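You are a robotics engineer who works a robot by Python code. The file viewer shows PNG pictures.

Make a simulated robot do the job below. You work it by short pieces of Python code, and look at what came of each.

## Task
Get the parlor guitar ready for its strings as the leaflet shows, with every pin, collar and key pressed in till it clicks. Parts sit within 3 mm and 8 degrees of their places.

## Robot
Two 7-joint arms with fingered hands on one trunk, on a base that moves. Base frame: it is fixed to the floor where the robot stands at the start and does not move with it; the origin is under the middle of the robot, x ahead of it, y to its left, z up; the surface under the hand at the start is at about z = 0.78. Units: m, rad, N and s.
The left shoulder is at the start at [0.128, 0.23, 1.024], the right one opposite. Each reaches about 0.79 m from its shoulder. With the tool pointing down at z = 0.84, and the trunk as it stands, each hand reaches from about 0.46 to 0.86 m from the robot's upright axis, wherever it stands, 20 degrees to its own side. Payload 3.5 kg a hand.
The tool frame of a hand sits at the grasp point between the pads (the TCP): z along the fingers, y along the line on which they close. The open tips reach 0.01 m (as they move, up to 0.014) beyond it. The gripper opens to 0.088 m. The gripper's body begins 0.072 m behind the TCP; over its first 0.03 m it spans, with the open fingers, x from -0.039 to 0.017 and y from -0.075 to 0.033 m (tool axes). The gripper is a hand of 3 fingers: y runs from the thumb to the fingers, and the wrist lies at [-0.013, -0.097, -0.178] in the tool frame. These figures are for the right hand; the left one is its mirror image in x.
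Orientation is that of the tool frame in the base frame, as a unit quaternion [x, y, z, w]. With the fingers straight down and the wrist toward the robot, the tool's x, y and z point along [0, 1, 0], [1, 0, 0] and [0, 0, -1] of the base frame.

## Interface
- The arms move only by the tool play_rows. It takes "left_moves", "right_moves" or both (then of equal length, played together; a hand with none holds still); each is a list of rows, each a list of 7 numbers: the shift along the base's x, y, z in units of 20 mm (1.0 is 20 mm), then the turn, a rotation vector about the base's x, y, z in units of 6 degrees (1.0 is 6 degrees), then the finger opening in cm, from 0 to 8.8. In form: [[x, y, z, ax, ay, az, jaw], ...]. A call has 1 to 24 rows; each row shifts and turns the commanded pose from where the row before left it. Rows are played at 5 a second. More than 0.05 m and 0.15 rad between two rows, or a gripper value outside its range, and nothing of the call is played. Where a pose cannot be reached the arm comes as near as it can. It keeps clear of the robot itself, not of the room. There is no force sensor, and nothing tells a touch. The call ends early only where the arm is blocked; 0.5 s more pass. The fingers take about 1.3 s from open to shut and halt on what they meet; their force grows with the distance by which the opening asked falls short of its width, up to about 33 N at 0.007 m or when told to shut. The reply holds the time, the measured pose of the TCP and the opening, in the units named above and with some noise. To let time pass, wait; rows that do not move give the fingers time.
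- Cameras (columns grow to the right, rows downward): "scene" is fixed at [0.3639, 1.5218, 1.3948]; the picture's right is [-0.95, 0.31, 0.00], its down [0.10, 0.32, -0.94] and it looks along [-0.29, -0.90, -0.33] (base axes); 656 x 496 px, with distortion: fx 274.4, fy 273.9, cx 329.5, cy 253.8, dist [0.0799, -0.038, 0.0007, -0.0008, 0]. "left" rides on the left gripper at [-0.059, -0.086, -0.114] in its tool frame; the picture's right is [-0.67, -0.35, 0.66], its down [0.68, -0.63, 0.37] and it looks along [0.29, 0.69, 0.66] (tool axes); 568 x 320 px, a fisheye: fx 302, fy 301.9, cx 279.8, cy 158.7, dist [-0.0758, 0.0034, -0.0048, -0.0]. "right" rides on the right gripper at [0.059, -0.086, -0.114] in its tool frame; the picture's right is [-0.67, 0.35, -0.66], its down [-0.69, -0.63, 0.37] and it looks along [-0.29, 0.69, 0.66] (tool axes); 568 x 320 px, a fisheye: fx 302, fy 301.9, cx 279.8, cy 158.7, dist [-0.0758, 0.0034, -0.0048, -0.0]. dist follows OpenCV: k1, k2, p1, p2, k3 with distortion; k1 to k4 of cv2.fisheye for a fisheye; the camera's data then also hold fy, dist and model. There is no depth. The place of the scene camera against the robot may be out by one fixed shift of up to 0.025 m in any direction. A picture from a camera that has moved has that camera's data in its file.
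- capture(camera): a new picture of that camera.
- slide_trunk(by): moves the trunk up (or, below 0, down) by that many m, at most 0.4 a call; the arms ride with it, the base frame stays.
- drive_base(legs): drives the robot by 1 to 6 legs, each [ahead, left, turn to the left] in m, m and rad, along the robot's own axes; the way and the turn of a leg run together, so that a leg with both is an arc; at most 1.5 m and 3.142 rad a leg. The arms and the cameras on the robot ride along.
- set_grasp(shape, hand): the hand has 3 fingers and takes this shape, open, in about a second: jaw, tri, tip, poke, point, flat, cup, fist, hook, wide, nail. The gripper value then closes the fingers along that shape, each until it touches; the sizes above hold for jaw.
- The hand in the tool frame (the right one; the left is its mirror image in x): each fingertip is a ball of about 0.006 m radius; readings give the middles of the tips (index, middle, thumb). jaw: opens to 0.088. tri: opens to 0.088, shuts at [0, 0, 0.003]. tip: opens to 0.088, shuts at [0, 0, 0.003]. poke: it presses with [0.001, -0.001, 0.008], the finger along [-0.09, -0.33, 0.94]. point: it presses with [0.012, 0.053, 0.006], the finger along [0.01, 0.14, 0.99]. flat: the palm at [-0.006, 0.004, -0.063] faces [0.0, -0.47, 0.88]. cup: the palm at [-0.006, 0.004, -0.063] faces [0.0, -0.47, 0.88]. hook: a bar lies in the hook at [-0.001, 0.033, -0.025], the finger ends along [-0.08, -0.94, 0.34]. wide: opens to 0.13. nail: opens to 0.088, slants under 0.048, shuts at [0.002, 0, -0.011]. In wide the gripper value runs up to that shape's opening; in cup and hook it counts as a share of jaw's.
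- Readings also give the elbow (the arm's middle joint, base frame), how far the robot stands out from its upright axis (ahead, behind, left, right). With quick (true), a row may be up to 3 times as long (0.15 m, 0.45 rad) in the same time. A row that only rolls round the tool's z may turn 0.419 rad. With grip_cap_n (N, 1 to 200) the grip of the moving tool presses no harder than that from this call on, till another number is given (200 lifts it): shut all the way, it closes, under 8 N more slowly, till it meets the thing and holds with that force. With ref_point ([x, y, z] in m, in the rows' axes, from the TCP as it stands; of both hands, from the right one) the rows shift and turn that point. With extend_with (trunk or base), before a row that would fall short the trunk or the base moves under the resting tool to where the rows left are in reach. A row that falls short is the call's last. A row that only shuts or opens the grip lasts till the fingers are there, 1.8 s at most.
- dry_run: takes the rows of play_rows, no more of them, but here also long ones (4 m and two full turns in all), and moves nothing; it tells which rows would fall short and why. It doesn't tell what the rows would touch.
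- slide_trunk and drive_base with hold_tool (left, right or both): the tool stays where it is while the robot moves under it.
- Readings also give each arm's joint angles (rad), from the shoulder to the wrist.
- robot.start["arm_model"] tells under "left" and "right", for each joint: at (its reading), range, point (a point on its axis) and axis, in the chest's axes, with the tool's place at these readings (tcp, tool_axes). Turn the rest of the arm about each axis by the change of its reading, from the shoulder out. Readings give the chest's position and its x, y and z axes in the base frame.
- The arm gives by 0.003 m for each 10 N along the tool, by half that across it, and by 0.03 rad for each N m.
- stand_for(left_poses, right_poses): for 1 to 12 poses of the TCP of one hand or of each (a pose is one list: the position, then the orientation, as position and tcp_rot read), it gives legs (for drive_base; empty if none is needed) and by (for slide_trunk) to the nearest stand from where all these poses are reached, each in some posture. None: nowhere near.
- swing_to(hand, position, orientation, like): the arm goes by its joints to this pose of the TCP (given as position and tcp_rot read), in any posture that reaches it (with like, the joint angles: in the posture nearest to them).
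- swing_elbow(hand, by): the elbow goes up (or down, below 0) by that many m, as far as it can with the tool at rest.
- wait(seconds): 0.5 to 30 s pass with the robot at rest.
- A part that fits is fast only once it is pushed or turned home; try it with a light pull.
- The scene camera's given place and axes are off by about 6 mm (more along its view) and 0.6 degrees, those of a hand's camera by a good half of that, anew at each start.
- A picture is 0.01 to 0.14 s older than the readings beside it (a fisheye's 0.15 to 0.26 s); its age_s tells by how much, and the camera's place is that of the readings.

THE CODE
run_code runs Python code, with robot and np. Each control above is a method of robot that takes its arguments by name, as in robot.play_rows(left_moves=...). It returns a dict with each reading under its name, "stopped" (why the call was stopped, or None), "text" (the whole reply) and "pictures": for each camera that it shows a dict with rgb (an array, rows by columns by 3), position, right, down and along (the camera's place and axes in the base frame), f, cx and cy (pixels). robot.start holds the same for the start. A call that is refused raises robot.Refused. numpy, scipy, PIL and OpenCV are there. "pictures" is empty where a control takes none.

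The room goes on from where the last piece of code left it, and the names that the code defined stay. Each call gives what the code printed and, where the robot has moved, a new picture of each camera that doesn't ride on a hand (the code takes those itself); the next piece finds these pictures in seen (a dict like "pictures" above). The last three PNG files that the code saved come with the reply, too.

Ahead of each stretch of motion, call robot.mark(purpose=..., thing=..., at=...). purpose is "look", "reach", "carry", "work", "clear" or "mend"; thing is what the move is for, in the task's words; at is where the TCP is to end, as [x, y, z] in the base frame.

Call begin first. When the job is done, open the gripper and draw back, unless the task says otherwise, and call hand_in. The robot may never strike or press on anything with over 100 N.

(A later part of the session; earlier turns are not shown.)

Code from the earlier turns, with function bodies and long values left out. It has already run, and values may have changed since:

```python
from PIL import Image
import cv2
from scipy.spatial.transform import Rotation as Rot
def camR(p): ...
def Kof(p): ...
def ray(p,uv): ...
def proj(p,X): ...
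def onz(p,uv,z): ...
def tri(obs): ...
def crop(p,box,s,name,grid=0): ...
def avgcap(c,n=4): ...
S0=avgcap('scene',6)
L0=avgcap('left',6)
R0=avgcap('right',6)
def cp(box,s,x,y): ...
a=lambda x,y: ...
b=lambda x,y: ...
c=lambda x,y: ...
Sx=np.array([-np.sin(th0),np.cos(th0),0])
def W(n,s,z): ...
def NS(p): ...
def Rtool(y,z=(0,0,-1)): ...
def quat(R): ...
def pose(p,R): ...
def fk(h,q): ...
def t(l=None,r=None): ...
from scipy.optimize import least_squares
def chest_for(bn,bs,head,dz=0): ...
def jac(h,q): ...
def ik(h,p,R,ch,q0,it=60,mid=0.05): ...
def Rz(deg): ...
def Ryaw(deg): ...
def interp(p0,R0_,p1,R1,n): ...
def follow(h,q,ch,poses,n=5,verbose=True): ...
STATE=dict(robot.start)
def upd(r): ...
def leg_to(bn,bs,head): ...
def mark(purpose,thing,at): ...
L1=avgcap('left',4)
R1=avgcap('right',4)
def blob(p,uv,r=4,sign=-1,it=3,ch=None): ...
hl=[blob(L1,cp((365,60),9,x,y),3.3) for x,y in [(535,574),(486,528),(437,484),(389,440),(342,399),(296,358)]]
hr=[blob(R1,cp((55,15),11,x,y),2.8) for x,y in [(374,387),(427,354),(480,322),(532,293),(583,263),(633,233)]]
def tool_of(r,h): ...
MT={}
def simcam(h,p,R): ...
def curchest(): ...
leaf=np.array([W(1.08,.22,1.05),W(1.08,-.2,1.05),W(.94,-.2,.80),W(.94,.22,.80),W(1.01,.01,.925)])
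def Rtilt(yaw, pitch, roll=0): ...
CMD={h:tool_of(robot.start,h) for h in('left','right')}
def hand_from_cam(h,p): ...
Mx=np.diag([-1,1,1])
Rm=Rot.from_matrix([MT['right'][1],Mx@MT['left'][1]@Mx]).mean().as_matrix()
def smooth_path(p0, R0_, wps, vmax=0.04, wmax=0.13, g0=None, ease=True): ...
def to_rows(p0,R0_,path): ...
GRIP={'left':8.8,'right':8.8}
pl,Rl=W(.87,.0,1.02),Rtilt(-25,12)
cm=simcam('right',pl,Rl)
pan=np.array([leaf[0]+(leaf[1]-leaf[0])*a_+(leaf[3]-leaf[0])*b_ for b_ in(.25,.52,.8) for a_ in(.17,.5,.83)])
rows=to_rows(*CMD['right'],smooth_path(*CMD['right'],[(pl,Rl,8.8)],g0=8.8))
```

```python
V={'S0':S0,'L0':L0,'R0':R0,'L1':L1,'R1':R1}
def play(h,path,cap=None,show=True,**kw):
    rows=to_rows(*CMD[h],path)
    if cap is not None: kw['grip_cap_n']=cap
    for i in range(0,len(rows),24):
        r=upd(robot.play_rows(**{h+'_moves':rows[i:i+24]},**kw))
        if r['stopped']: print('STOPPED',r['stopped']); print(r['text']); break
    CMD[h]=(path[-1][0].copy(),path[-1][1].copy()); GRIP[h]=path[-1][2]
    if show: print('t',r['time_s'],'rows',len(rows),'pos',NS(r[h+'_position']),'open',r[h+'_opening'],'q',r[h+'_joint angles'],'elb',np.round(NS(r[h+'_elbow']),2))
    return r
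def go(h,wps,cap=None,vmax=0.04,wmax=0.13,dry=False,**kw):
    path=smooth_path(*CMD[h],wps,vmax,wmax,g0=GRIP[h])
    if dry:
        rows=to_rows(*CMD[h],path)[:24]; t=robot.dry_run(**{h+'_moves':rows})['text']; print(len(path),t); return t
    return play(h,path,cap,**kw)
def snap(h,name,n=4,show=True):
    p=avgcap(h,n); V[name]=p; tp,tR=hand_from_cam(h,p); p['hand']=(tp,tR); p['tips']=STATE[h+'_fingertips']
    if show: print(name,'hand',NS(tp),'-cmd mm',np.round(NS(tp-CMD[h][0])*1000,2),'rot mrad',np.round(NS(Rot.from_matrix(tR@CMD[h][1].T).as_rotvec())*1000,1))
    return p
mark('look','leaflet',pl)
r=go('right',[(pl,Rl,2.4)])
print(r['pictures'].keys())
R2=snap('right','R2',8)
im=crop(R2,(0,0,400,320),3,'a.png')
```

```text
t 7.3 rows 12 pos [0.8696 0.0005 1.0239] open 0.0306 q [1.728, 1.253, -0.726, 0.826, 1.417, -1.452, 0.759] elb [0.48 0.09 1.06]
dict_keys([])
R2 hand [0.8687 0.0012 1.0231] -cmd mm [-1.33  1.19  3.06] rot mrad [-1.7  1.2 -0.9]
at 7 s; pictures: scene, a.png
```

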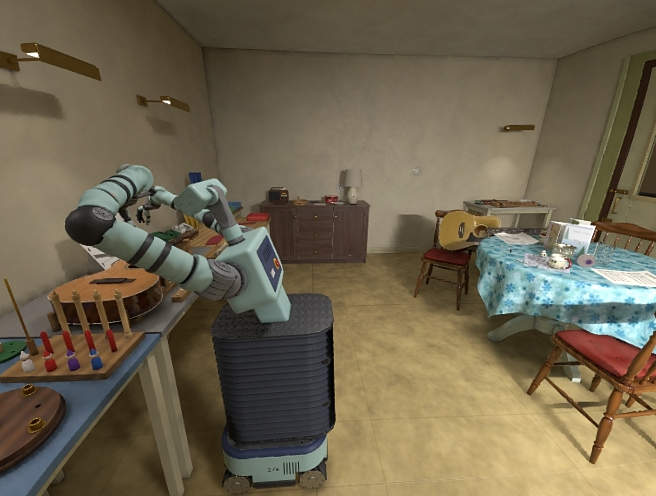

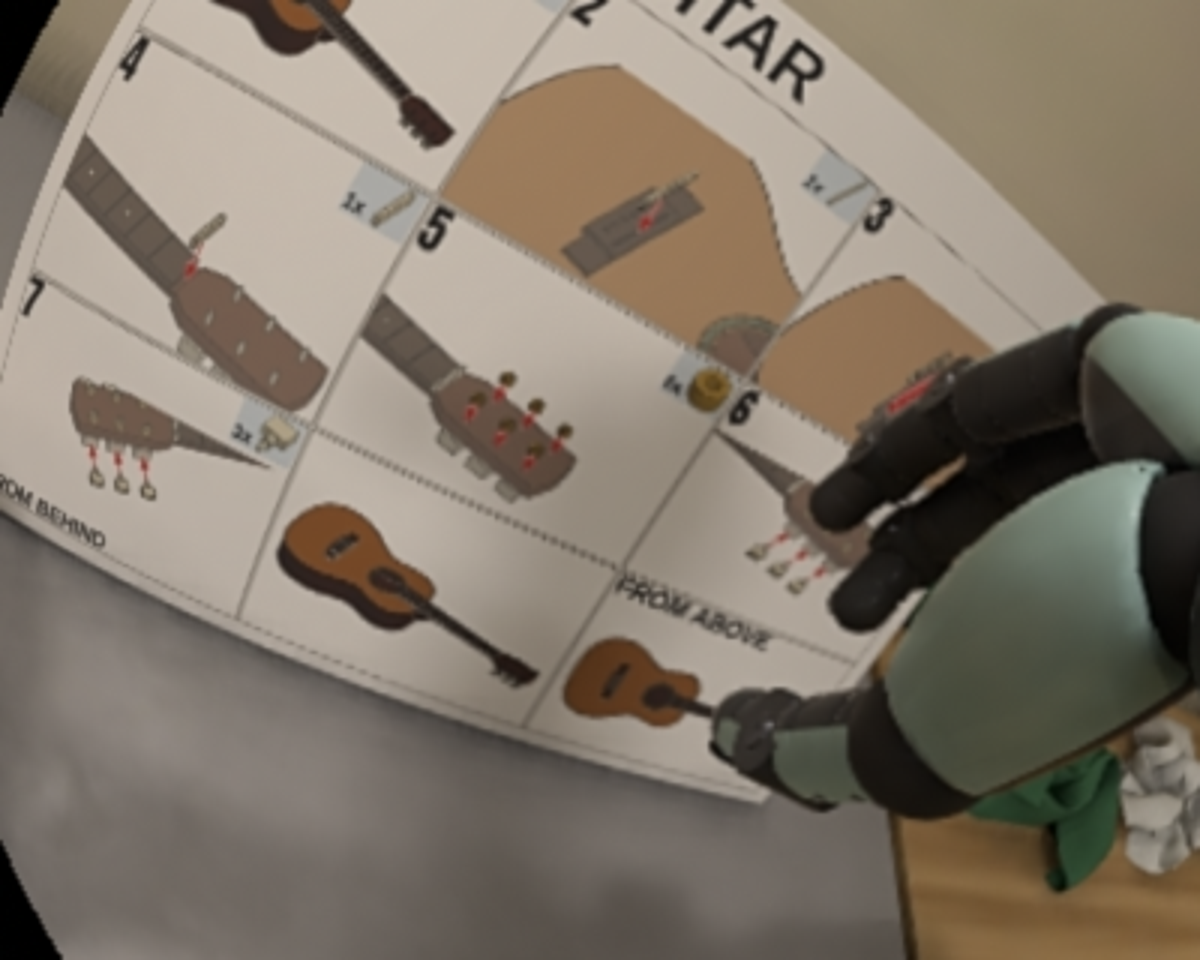

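```python
def rect(p,o,ex,ey,w,h,res):
    # plane image: origin o (top-left), ex right, ey down (unit), w,h in m, res m/px
    xs,ys=np.meshgrid(np.arange(0,w,res),np.arange(0,h,res))
    X=o+xs[...,None]*ex+ys[...,None]*ey
    uv=proj(p,X.reshape(-1,3)).reshape(xs.shape+(2,)).astype(np.float32)
    return cv2.remap(p['rgb'],uv[...,0],uv[...,1],cv2.INTER_CUBIC)
R2b=snap('right','R2b',10)
ex=-Sx; ey=(leaf[3]-leaf[0]); ey/=np.linalg.norm(ey)
im=rect(R2b,leaf[0]-0.01*ex-0.01*ey,ex,ey,0.45,0.32,0.00033)
Image.fromarray(im).save('a.png')
def enh(im,lo=1,hi=99.5,g=1.0):
    a_=im.astype(float); l,h_=np.percentile(a_,lo),np.percentile(a_,hi)
    return (255*np.clip((a_-l)/(h_-l),0,1)**g).astype(np.uint8)
A=rect(R2b,leaf[0]+0.17*ex+0.02*ey,ex,ey,0.13,0.10,0.0002);B=rect(R2b,leaf[0]+0.04*ex+0.11*ey,ex,ey,0.13,0.10,0.0002)
Cc=rect(R2b,leaf[0]+0.02*ex+0.195*ey,ex,ey,0.13,0.10,0.0002);D=rect(R2b,leaf[0]+0.26*ex+0.11*ey,ex,ey,0.13,0.10,0.0002)
Image.fromarray(np.vstack([np.hstack([enh(A),enh(B)]),np.hstack([enh(Cc),enh(D)])])).save('b.png')
```

```text
R2b hand [0.8687 0.0012 1.0231] -cmd mm [-1.33  1.19  3.06] rot mrad [-1.7  1.2 -0.9]
at 7 s; pictures: a.png, b.png
```

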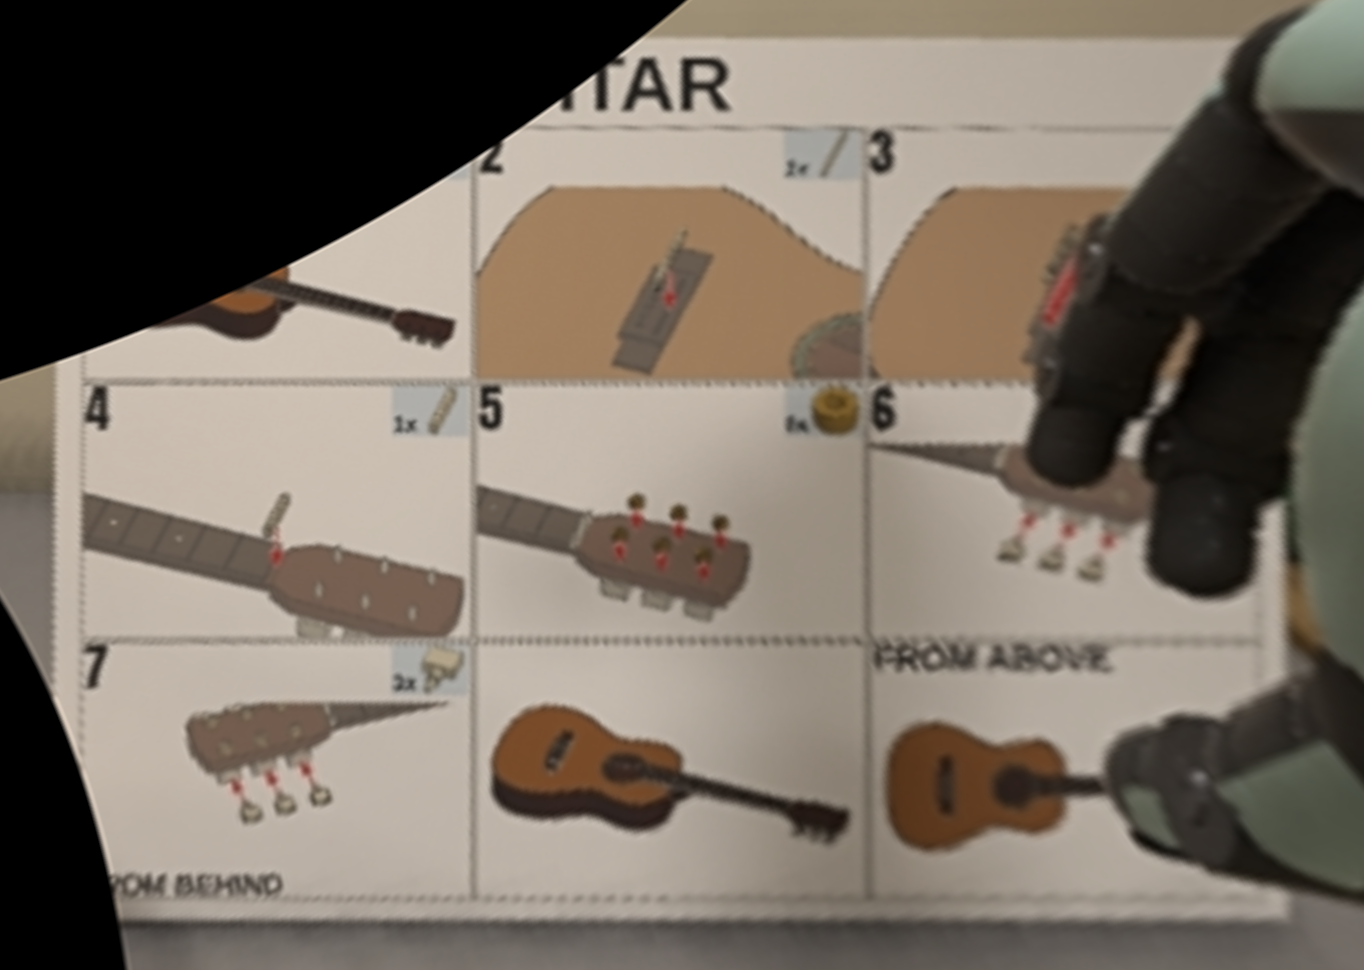

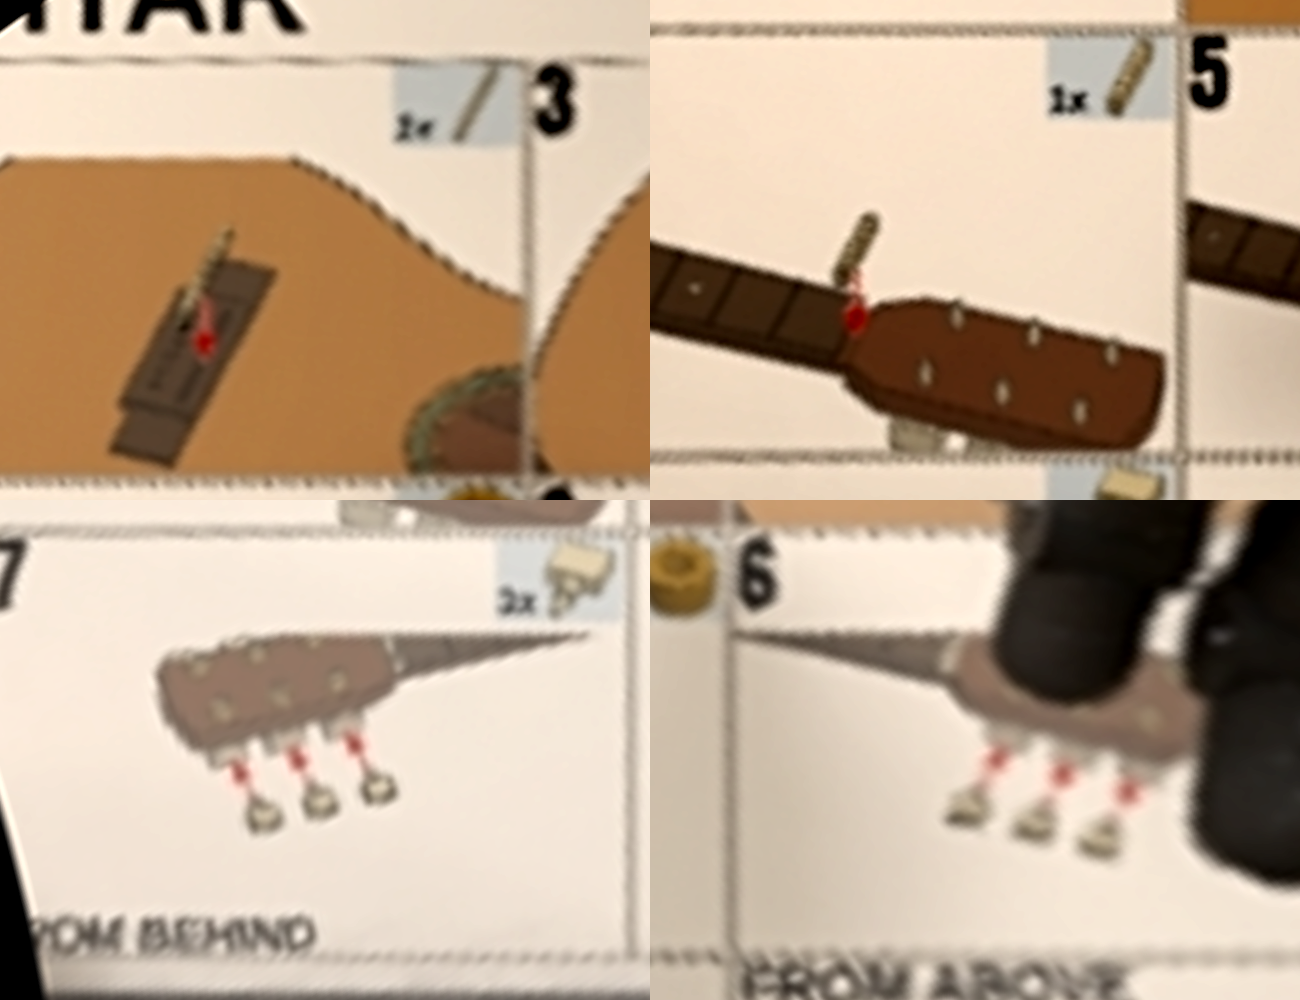

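```python
OBS={}  # point -> {view:(u,v,sigma)}
def add(pt,view,uv,s=0.3): OBS.setdefault(pt,{})[view]=(float(uv[0]),float(uv[1]),s)
for i in range(6): add(f'h{i}','L1',hl[i],.2); add(f'h{i}','R1',hr[i],.2)
for nm,u0,u1,l0 in [('d12',(152.8,8.4),(232,176.5),(343.7,66.3)),('d9',(165,27.7),(256.5,200),(371.5,46.7)),('d7',(175.3,44),(275,216.5),(392.8,32.2))]:
    add(nm,'R0',blob(R0,u0,3,1),.2);add(nm,'R1',blob(R1,u1,3,1),.2);add(nm,'L0',blob(L0,l0,3.5,1),.2)
add('d5','R0',blob(R0,(188.5,63.7),3,1),.2);add('d5','L0',blob(L0,(415,16.8),3.5,1),.2)
add('d3','R0',blob(R0,(204.4,87.5),3,1),.2)
crop(R1,(5,135,205,320),5,'a.png',10)
crop(L1,(500,130,568,245),8,'b.png',10)
crop(R1,(320,255,385,320),12,'c.png',10)
```

```text
at 7 s; pictures: a.png, b.png, c.png
```

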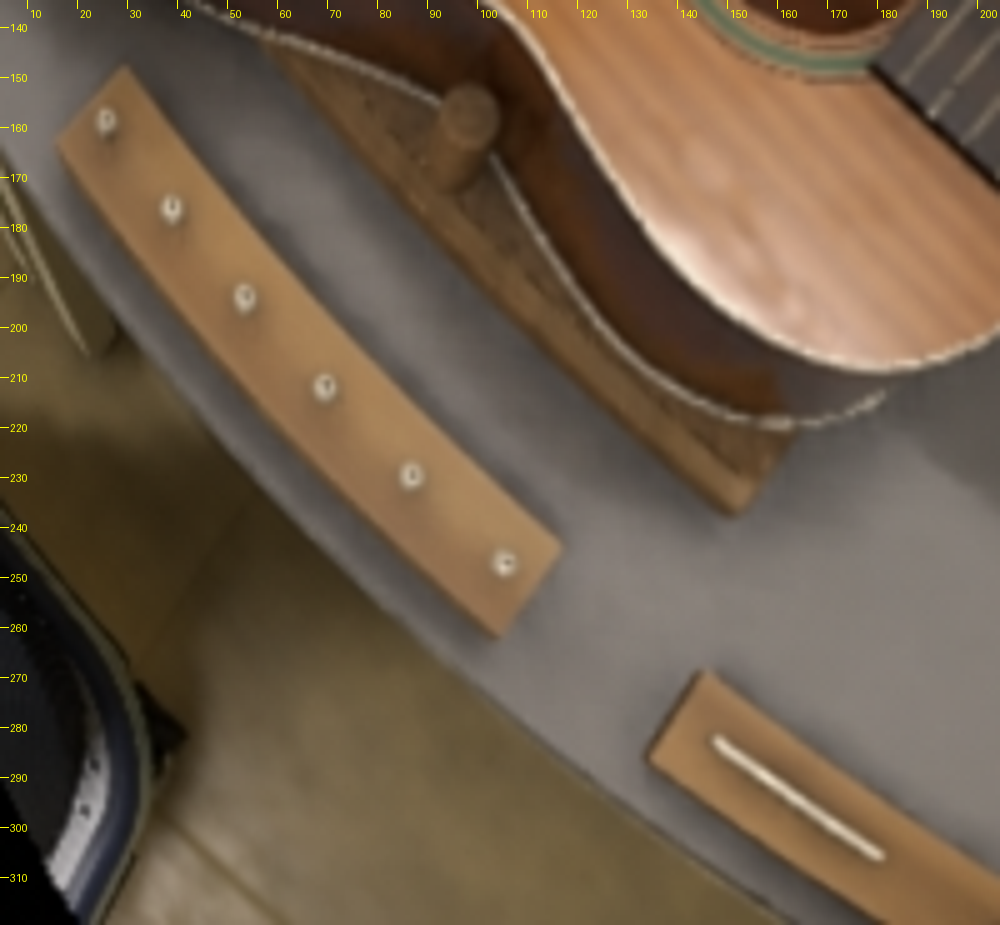

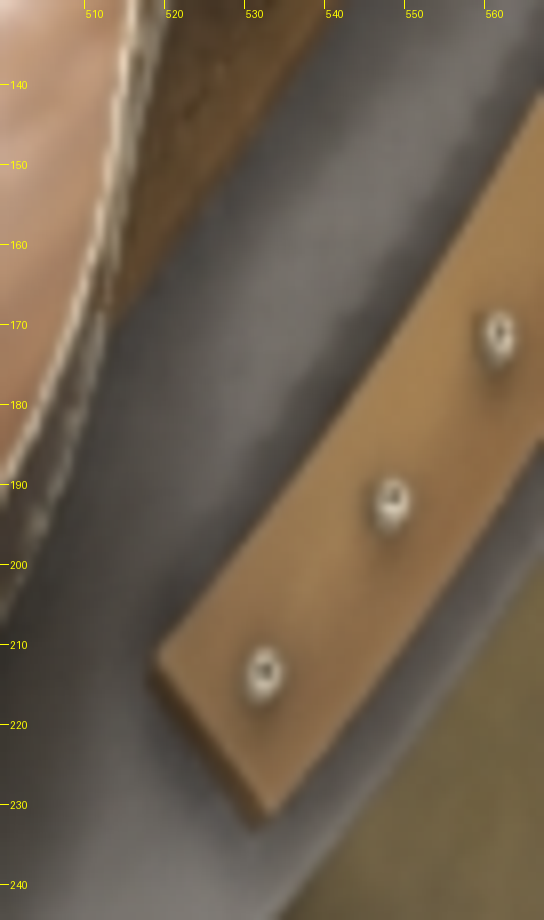

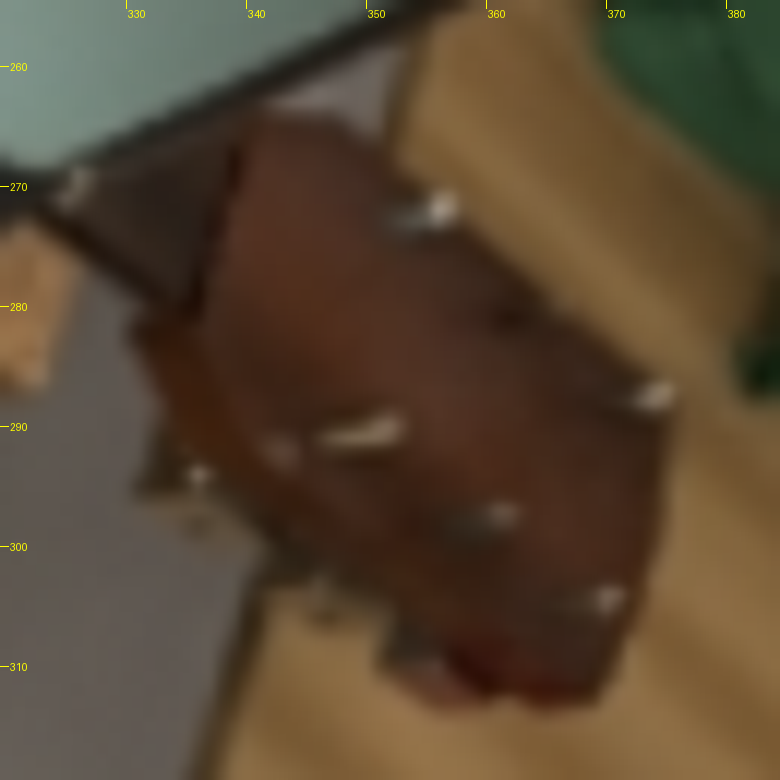

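```python
r1=lambda x,y:cp((5,135),5,x,y); l1=lambda x,y:cp((500,130),8,x,y)
for i,(x,y) in enumerate([(505,562),(412,475),(325,387),(245,297),(172,207),(106,120)]): add(f'p{i}','R1',r1(x,y),.35)
for i,(x,y) in zip((3,4,5),[(499,335),(393,500),(265,673)]): add(f'p{i}','L1',l1(x,y),.35)
for i,(x,y) in enumerate([(397,744),(314,788),(233,828),(159,861),(88,895)]): add(f'p{i}','L0',b(x,y),.6)
for i,uv in enumerate([(47.4,35.5),(43.7,24.6),(41.2,13.6),(38.9,4.1)]): add(f'p{i}','R0',uv,.6)
add('sadL','R0',a(72,62),.5);add('sadL','L0',b(607,640),.5);add('sadL','R1',r1(715,739),.5)
add('sadR','R0',a(117,173),.5);add('sadR','L0',b(757,546),.5);add('sadR','R1',r1(882,857),.5)
add('rk3','R0',a(92,40),.5);add('rk3','L0',b(563,620),.5);add('rk3','R1',r1(708,669),.5)
add('rk4','R0',a(33,68),.5);add('rk4','L0',b(603,705),.5);add('rk4','R1',r1(650,757),.5)
for k,o in {'col0':(a(305,471),b(1047,288)),'col1':(a(316,569),b(1124,281)),'col2':(a(417,626),b(1143,186)),'col3':(a(486,700),b(1178,134)),
 'key0':(a(268,432),b(1031,316)),'key1':(a(315,511),b(1088,268)),'key2':(a(367,592),b(1139,222))}.items():
    add(k,'R0',o[0],.4);add(k,'L0',o[1],.4)
CAL={'R':np.zeros(6),'L':np.zeros(6)}; VERR={}; PTS={}
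STAND={'R0':0,'L0':0}; CURSTAND=1
def corr(p,e,ve=None,be=None):
    q=dict(p); Rc=camR(p); U,_,Vt=np.linalg.svd(Rc); Rc=U@Vt
    pos=p['position']+Rc@e[:3]; Rc=Rc@Rot.from_rotvec(e[3:]).as_matrix()
    if ve is not None:
        tcp=pos+Rc@np.array([0,0.028,0.152]); Rv=Rot.from_rotvec(ve[3:]).as_matrix()
        pos=tcp+Rv@(pos-tcp)+ve[:3]; Rc=Rv@Rc
    q['position']=pos; q['right'],q['down'],q['along']=Rc.T
    return q
def cam(name): return corr(V[name],CAL[name[0]],VERR.get(name))
from scipy.sparse import lil_matrix
SIGV=[0.0004,0.0015]
def BA(verbose=True,show=None,extra=None):
    pts=[k for k,o in OBS.items() if len(o)>=2]; views=sorted({v for k in pts for v in OBS[k]})
    X0=[PTS[k] if k in PTS else tri([(cam(v),o[:2]) for v,o in OBS[k].items()])[0] for k in pts]
    x0=np.r_[CAL['R'],CAL['L'],np.concatenate([VERR.get(v,np.zeros(6)) for v in views]),np.concatenate(X0)]
    nv=len(views); byv={v:[(i,OBS[k][v]) for i,k in enumerate(pts) if v in OBS[k]] for v in views}
    idx={v:np.array([i for i,_ in byv[v]]) for v in views}; ob={v:np.array([o for _,o in byv[v]]) for v in views}
    def f(x,raw=False):
        X=x[12+6*nv:].reshape(-1,3); out=[x[:12]/np.array(([.0025]*3+[.004]*3)*2)]; rw={}
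        for j,v in enumerate(views):
            ve=x[12+6*j:18+6*j]; c_=corr(V[v],x[:6] if v[0]=='R' else x[6:12],ve)
            e=proj(c_,X[idx[v]])-ob[v][:,:2]; rw[v]=e
            out.append((e/ob[v][:,2:]).ravel()); out.append(ve/np.array([SIGV[0]]*3+[SIGV[1]]*3)/V[v].get('loose',1))
        if extra: out.append(extra(dict(zip(pts,X)),x[:6],x[6:12]))
        return rw if raw else np.concatenate(out)
    s=least_squares(f,x0,x_scale=0.001,loss='soft_l1',f_scale=2.5,max_nfev=30)
    x=s.x; CAL['R'],CAL['L']=x[:6],x[6:12]
    cov=np.linalg.pinv(s.jac.T@s.jac); sd=np.sqrt(np.diag(cov))
    for j,v in enumerate(views): VERR[v]=x[12+6*j:18+6*j]
    for i,k in enumerate(pts): PTS[k]=x[12+6*nv+3*i:][:3]
    if verbose:
        print('cost',round(s.cost,1),'R',np.round(CAL['R']*1000,2),'+-',np.round(sd[:6]*1000,2)); print('  L',np.round(CAL['L']*1000,2),'+-',np.round(sd[6:12]*1000,2))
        rw=f(x,True)
        for v in views:
            e=np.linalg.norm(rw[v],axis=1); print('  ',v,len(e),'rms',round(float(np.sqrt((e**2).mean())),2),'worst',pts[idx[v][e.argmax()]],round(e.max(),2),np.round(VERR[v]*1000,1))
        for i,k in enumerate(pts):
            if show is None or any(k.startswith(s_) for s_ in show): print('  ',k,NS(PTS[k]),np.round(sd[12+6*nv+3*i:][:3]*1000,1))
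BA()
```

```text
cost 14.3 R [ 2.68 -0.45 -4.12 -1.29  3.08 -1.21] +- [2.16 2.   2.41 2.63 3.32 2.01]
  L [ 1.3   1.07  5.8  -7.11 -0.17 -3.82] +- [2.01 2.11 2.49 3.48 2.86 2.8 ]
   L0 20 rms 0.21 worst p3 0.48 [ 0.1 -0.  -0.1 -0.2  0.1  1.2]
   L1 9 rms 0.05 worst p3 0.1 [-0.1  0.1 -0.   0.3  0.2 -0.3]
   R0 19 rms 0.29 worst p3 0.64 [-0.2  0.1 -0.1  0.2  1.  -0.1]
   R1 19 rms 0.15 worst rk3 0.55 [ 0.1 -0.1  0.2 -0.8 -0.9 -0.1]
   h0 [0.7283 0.4913 0.9044] [2.3 2.1 2.7]
   h1 [0.7396 0.4913 0.9047] [2.3 2.1 2.7]
   h2 [0.7511 0.4913 0.9047] [2.3 2.1 2.8]
   h3 [0.7627 0.4911 0.9046] [2.3 2.1 2.8]
   h4 [0.7745 0.4912 0.9041] [2.3 2.1 2.8]
   h5 [0.7858 0.4912 0.9046] [2.4 2.1 2.8]
   d12 [0.7556 0.1606 0.9076] [2.1 1.9 2.7]
   d9 [0.7557 0.1012 0.9076] [2.1 1.9 2.7]
   d7 [0.7555 0.0553 0.9075] [2.2 1.9 2.7]
   d5 [0.7554 0.004  0.9076] [2.2 1.8 2.8]
   p0 [0.5465 0.2466 0.8166] [2.4 2.2 3. ]
   p1 [0.5468 0.2871 0.8141] [2.4 2.2 3.1]
   p2 [0.5464 0.327  0.8152] [2.5 2.3 3.2]
   p3 [0.5471 0.367  0.814 ] [2.4 2.2 2.6]
   p4 [0.5469 0.407  0.8153] [2.4 2.2 2.7]
   p5 [0.5468 0.4473 0.8151] [2.5 2.3 2.9]
   sadL [0.5478 0.1555 0.8026] [2.5 2.1 3. ]
   sadR [0.548  0.0842 0.8023] [2.5 2.1 2.9]
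   rk3 [0.5677 0.1691 0.7949] [2.5 2.2 3. ]
   rk4 [0.5288 0.1688 0.7927] [2.5 2.2 3. ]
   col0 [ 0.5627 -0.0893  0.8045] [2.5 2.1 3.2]
   col1 [ 0.5427 -0.1272  0.8035] [2.5 2.1 3.2]
   col2 [ 0.5679 -0.1721  0.805 ] [2.6 2.1 3.4]
   col3 [ 0.5742 -0.2152  0.8052] [2.6 2.1 3.6]
   key0 [ 0.5523 -0.0686  0.817 ] [2.5 2.1 3. ]
   key1 [ 0.5524 -0.1082  0.8164] [2.5 2.1 3.1]
   key2 [ 0.5525 -0.1486  0.8162] [2.5 2.1 3.2]
at 7 s; pictures: none, as the robot has not moved
```

```python
mark('reach','saddle',W(.548,.12,.805))
wps=[(W(.66,.07,.99),Rtilt(-8,4),2.4),(W(.56,.115,.90),Ryaw(0),2.4),(W(.548,.12,.85),Ryaw(0),2.4)]
go('right',wps,dry=True)
```

```text
12 every row is in reach
right fingertips at the last pose, as now bent (base frame): [[0.586, -0.018, 0.849], [0.575, -0.03, 0.85], [0.541, -0.012, 0.85]]
at 7 s; pictures: scene
```

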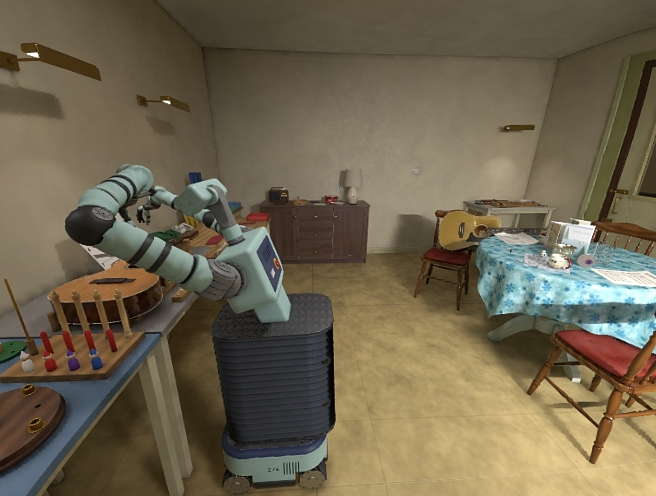

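```python
r=go('right',wps)
print(STATE['chest position'],STATE['trunk travel left (down, up)'],STATE['right_fingertips'])
R3=snap('right','R3',6)
crop(R3,(0,0,568,320),2.3,'a.png',20)
```

```text
t 10.9 rows 12 pos [0.5482 0.1207 0.8524] open 0.0227 q [1.223, 2.405, -1.23, 2.405, 1.62, -0.543, 0.77] elb [0.2  0.06 1.16]
[0.3387, 0.4689, 1.0072] [-0.098, 0.356] [[0.0054, 0.0173, 0.0032], [-0.0091, 0.0181, 0.0026], [0.0004, -0.019, 0.0035]]
R3 hand [0.5479 0.1214 0.8523] -cmd mm [-0.07  1.38  2.32] rot mrad [ 2.8 -3.3 -0.9]
at 11 s; pictures: scene, a.png
```

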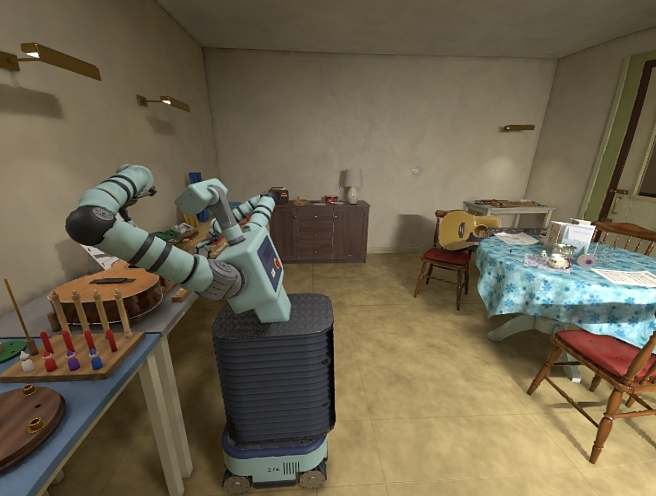

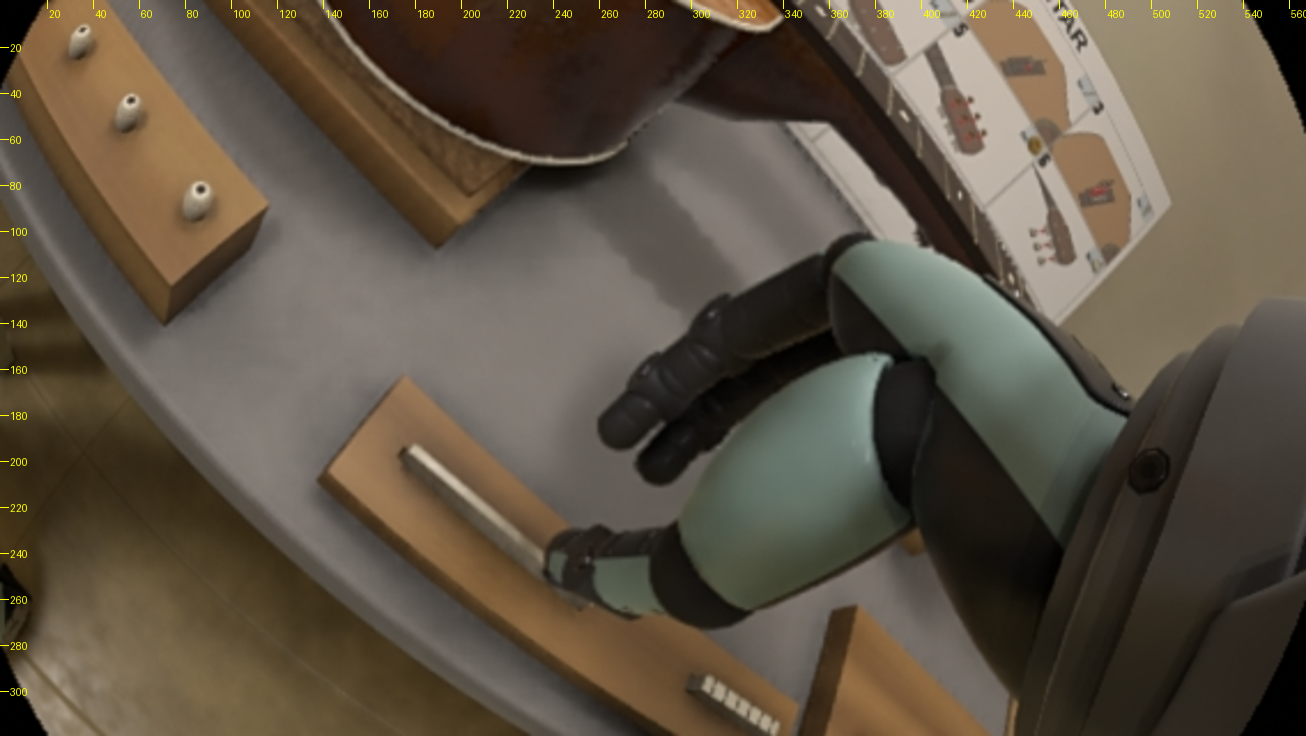

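```python
for i in range(3):
    r=upd(robot.wait(seconds=0.5))
    p=robot.capture(camera='right')['pictures']['right']; tp,tR=hand_from_cam('right',p)
    print(NS(r['right_position']),NS(tp),np.round(Rot.from_matrix(tR@CMD['right'][1].T).as_rotvec()*1000,1),r['right_opening'],r['right_fingertips'],r['robot x, y, heading'], blob(p,(86.5,81),2.5))
crop(R3,(125,150,355,320),5.5,'a.png',10)
crop(R3,(0,0,130,150),7,'b.png',10)
```

```text
[0.5482 0.1207 0.8526] [0.548  0.1213 0.8525] [ 1.3 -4.1 -1.1] 0.0227 [[0.0054, 0.0173, 0.0032], [-0.0091, 0.0181, 0.0026], [0.0004, -0.019, 0.0035]] [0.2686, 0.4888, -0.254] (np.float64(85.55975098118826), np.float64(80.43321153065368))
[0.5482 0.1207 0.8526] [0.5479 0.1213 0.8526] [ 1.3 -4.2 -1.1] 0.0227 [[0.0054, 0.0173, 0.0032], [-0.0091, 0.0181, 0.0026], [0.0004, -0.019, 0.0035]] [0.2686, 0.4888, -0.254] (np.float64(85.4716774705287), np.float64(80.46103771778671))
[0.5482 0.1207 0.8526] [0.5479 0.1213 0.8526] [ 1.3 -4.2 -1.1] 0.0227 [[0.0054, 0.0173, 0.0032], [-0.0091, 0.0181, 0.0026], [0.0004, -0.019, 0.0035]] [0.2686, 0.4888, -0.254] (np.float64(85.46742305099977), np.float64(80.43203774432712))
at 12 s; pictures: scene, a.png, b.png
```

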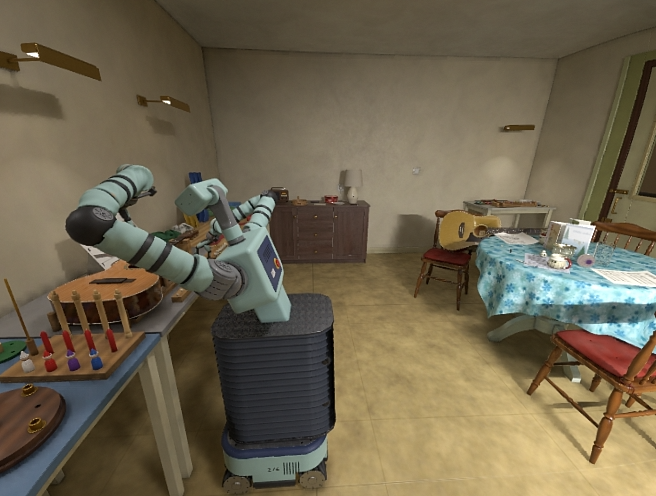

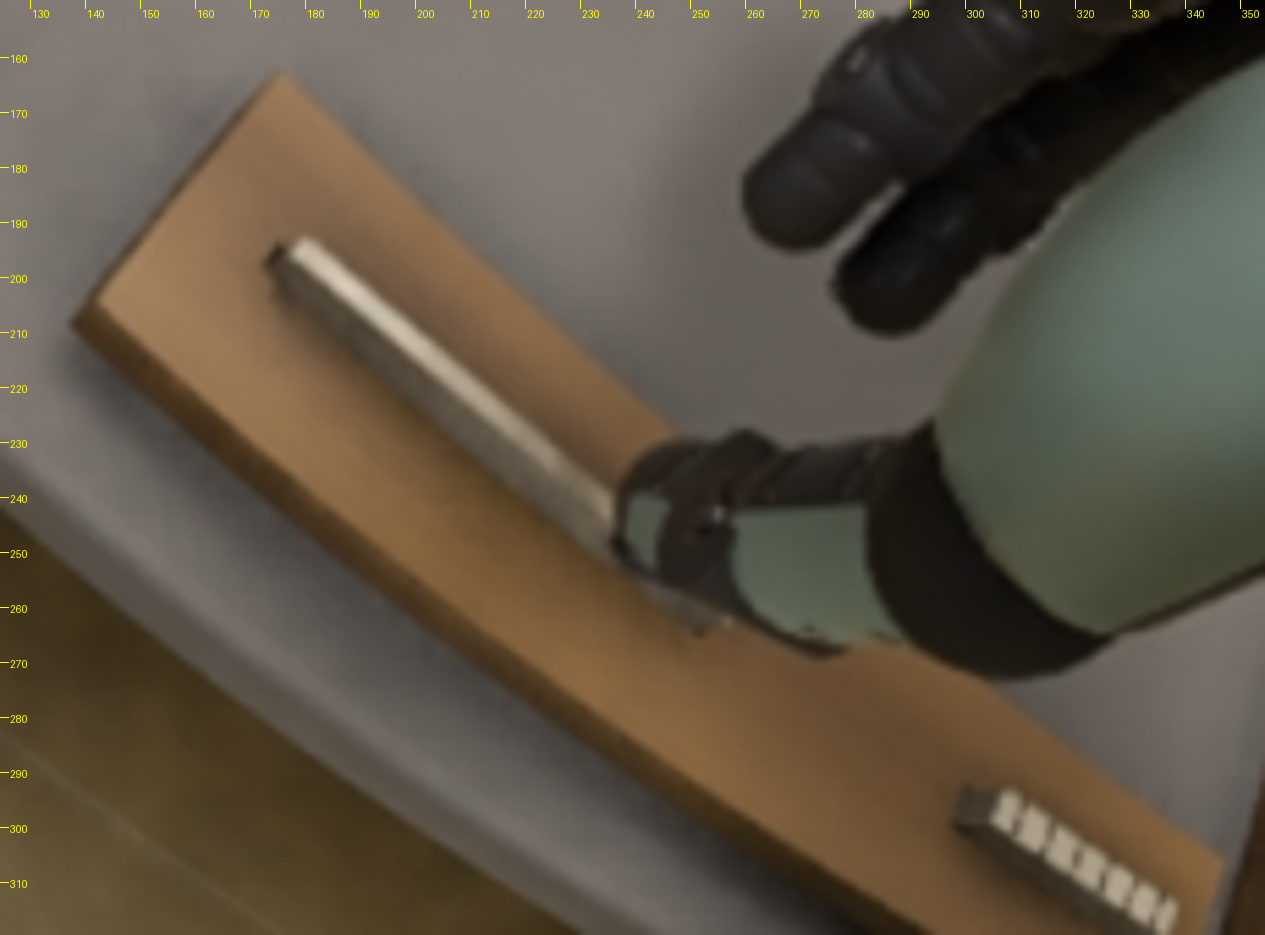

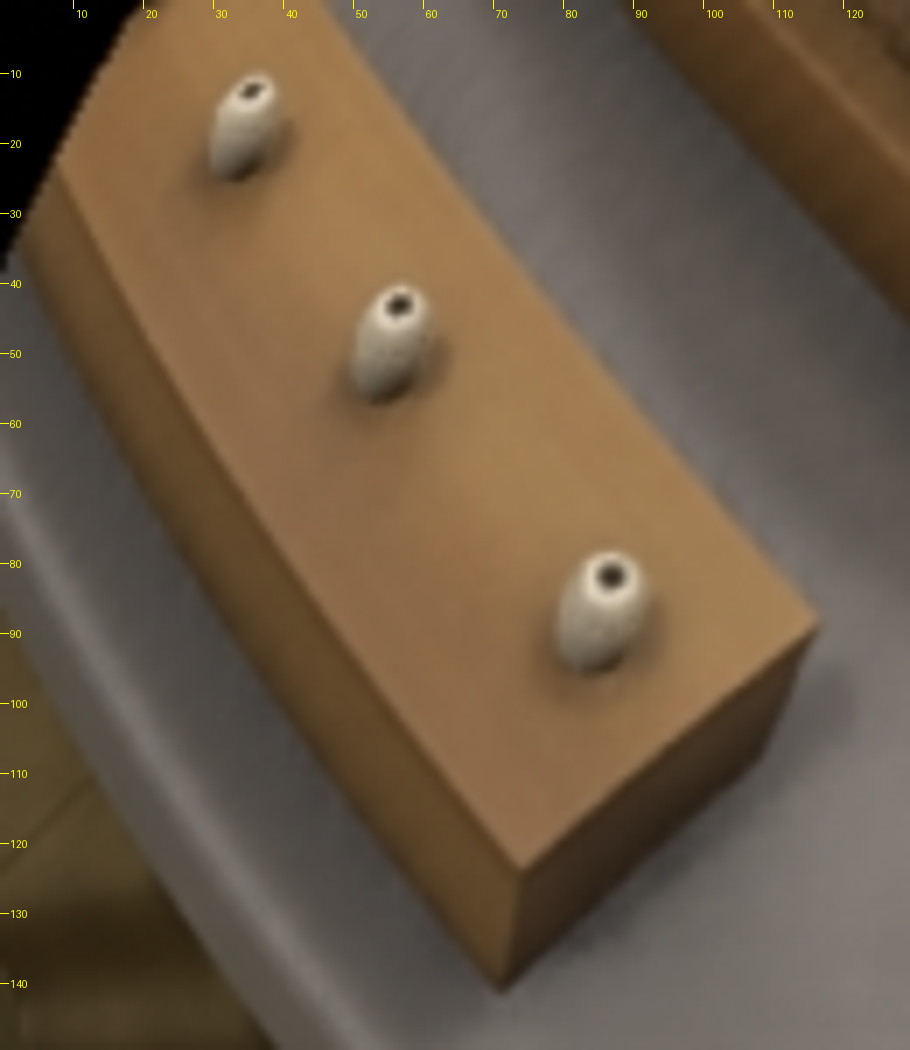

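```python
R3=snap('right','R3',6)
from PIL import ImageDraw
def overlay(p,box,s,name,pts=None,circles=None,grid=10,lines=None,gain=None):
    q=p if gain is None else dict(p,rgb=(255*(np.clip(p['rgb']/255.*gain[0],0,1))**gain[1]).astype(np.uint8))
    im=crop(q,box,s,name,grid); d=ImageDraw.Draw(im)
    f=lambda uv:((uv[0]-box[0]+.5)*s,(uv[1]-box[1]+.5)*s)
    for uv in (pts if pts is not None else []):
        x,y=f(uv); d.line([(x-5,y),(x+5,y)],fill=(255,0,0)); d.line([(x,y-5),(x,y+5)],fill=(255,0,0))
    for uv,r_ in (circles or []):
        x,y=f(uv); d.ellipse([x-r_*s,y-r_*s,x+r_*s,y+r_*s],outline=(0,255,255))
    for ln in (lines or []):
        d.line([f(u) for u in ln],fill=(0,255,0))
    im.save(name); return im
def tipcirc(name,r=0.006):
    c_=cam(name); tp,tR=V[name]['hand']; c0_=corr(V[name],CAL[name[0]])
    X=tp+np.array(V[name]['tips'])@tR.T
    return [(proj(c0_,x)[0],r/np.linalg.norm(x-c0_['position'])*302) for x in X]
print(tipcirc('R3'))
overlay(R3,(130,150,350,320),6,'a.png',pts=proj(cam('R3'),[PTS[k] for k in('sadL','sadR','rk3','rk4')]),circles=tipcirc('R3'),gain=(1.3,.7))
overlay(R3,(0,0,130,150),7,'b.png',pts=proj(cam('R3'),[PTS[k] for k in('p0','p1','p2')]))
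overlay(R3,(340,0,520,150),7,'c.png',pts=proj(cam('R3'),[PTS[k] for k in('d12','d9','d7','d5')]))
```

```text
R3 hand [0.5479 0.1213 0.8526] -cmd mm [-0.12  1.29  2.58] rot mrad [ 2.3 -3.7 -1.1]
[(array([265.3952, 184.9503]), np.float64(10.696061437735002)), (array([283.7562, 200.1822]), np.float64(10.379304842533474)), (array([244.5631, 241.1959]), np.float64(11.940408127308084))]
at 12 s; pictures: a.png, b.png, c.png
```

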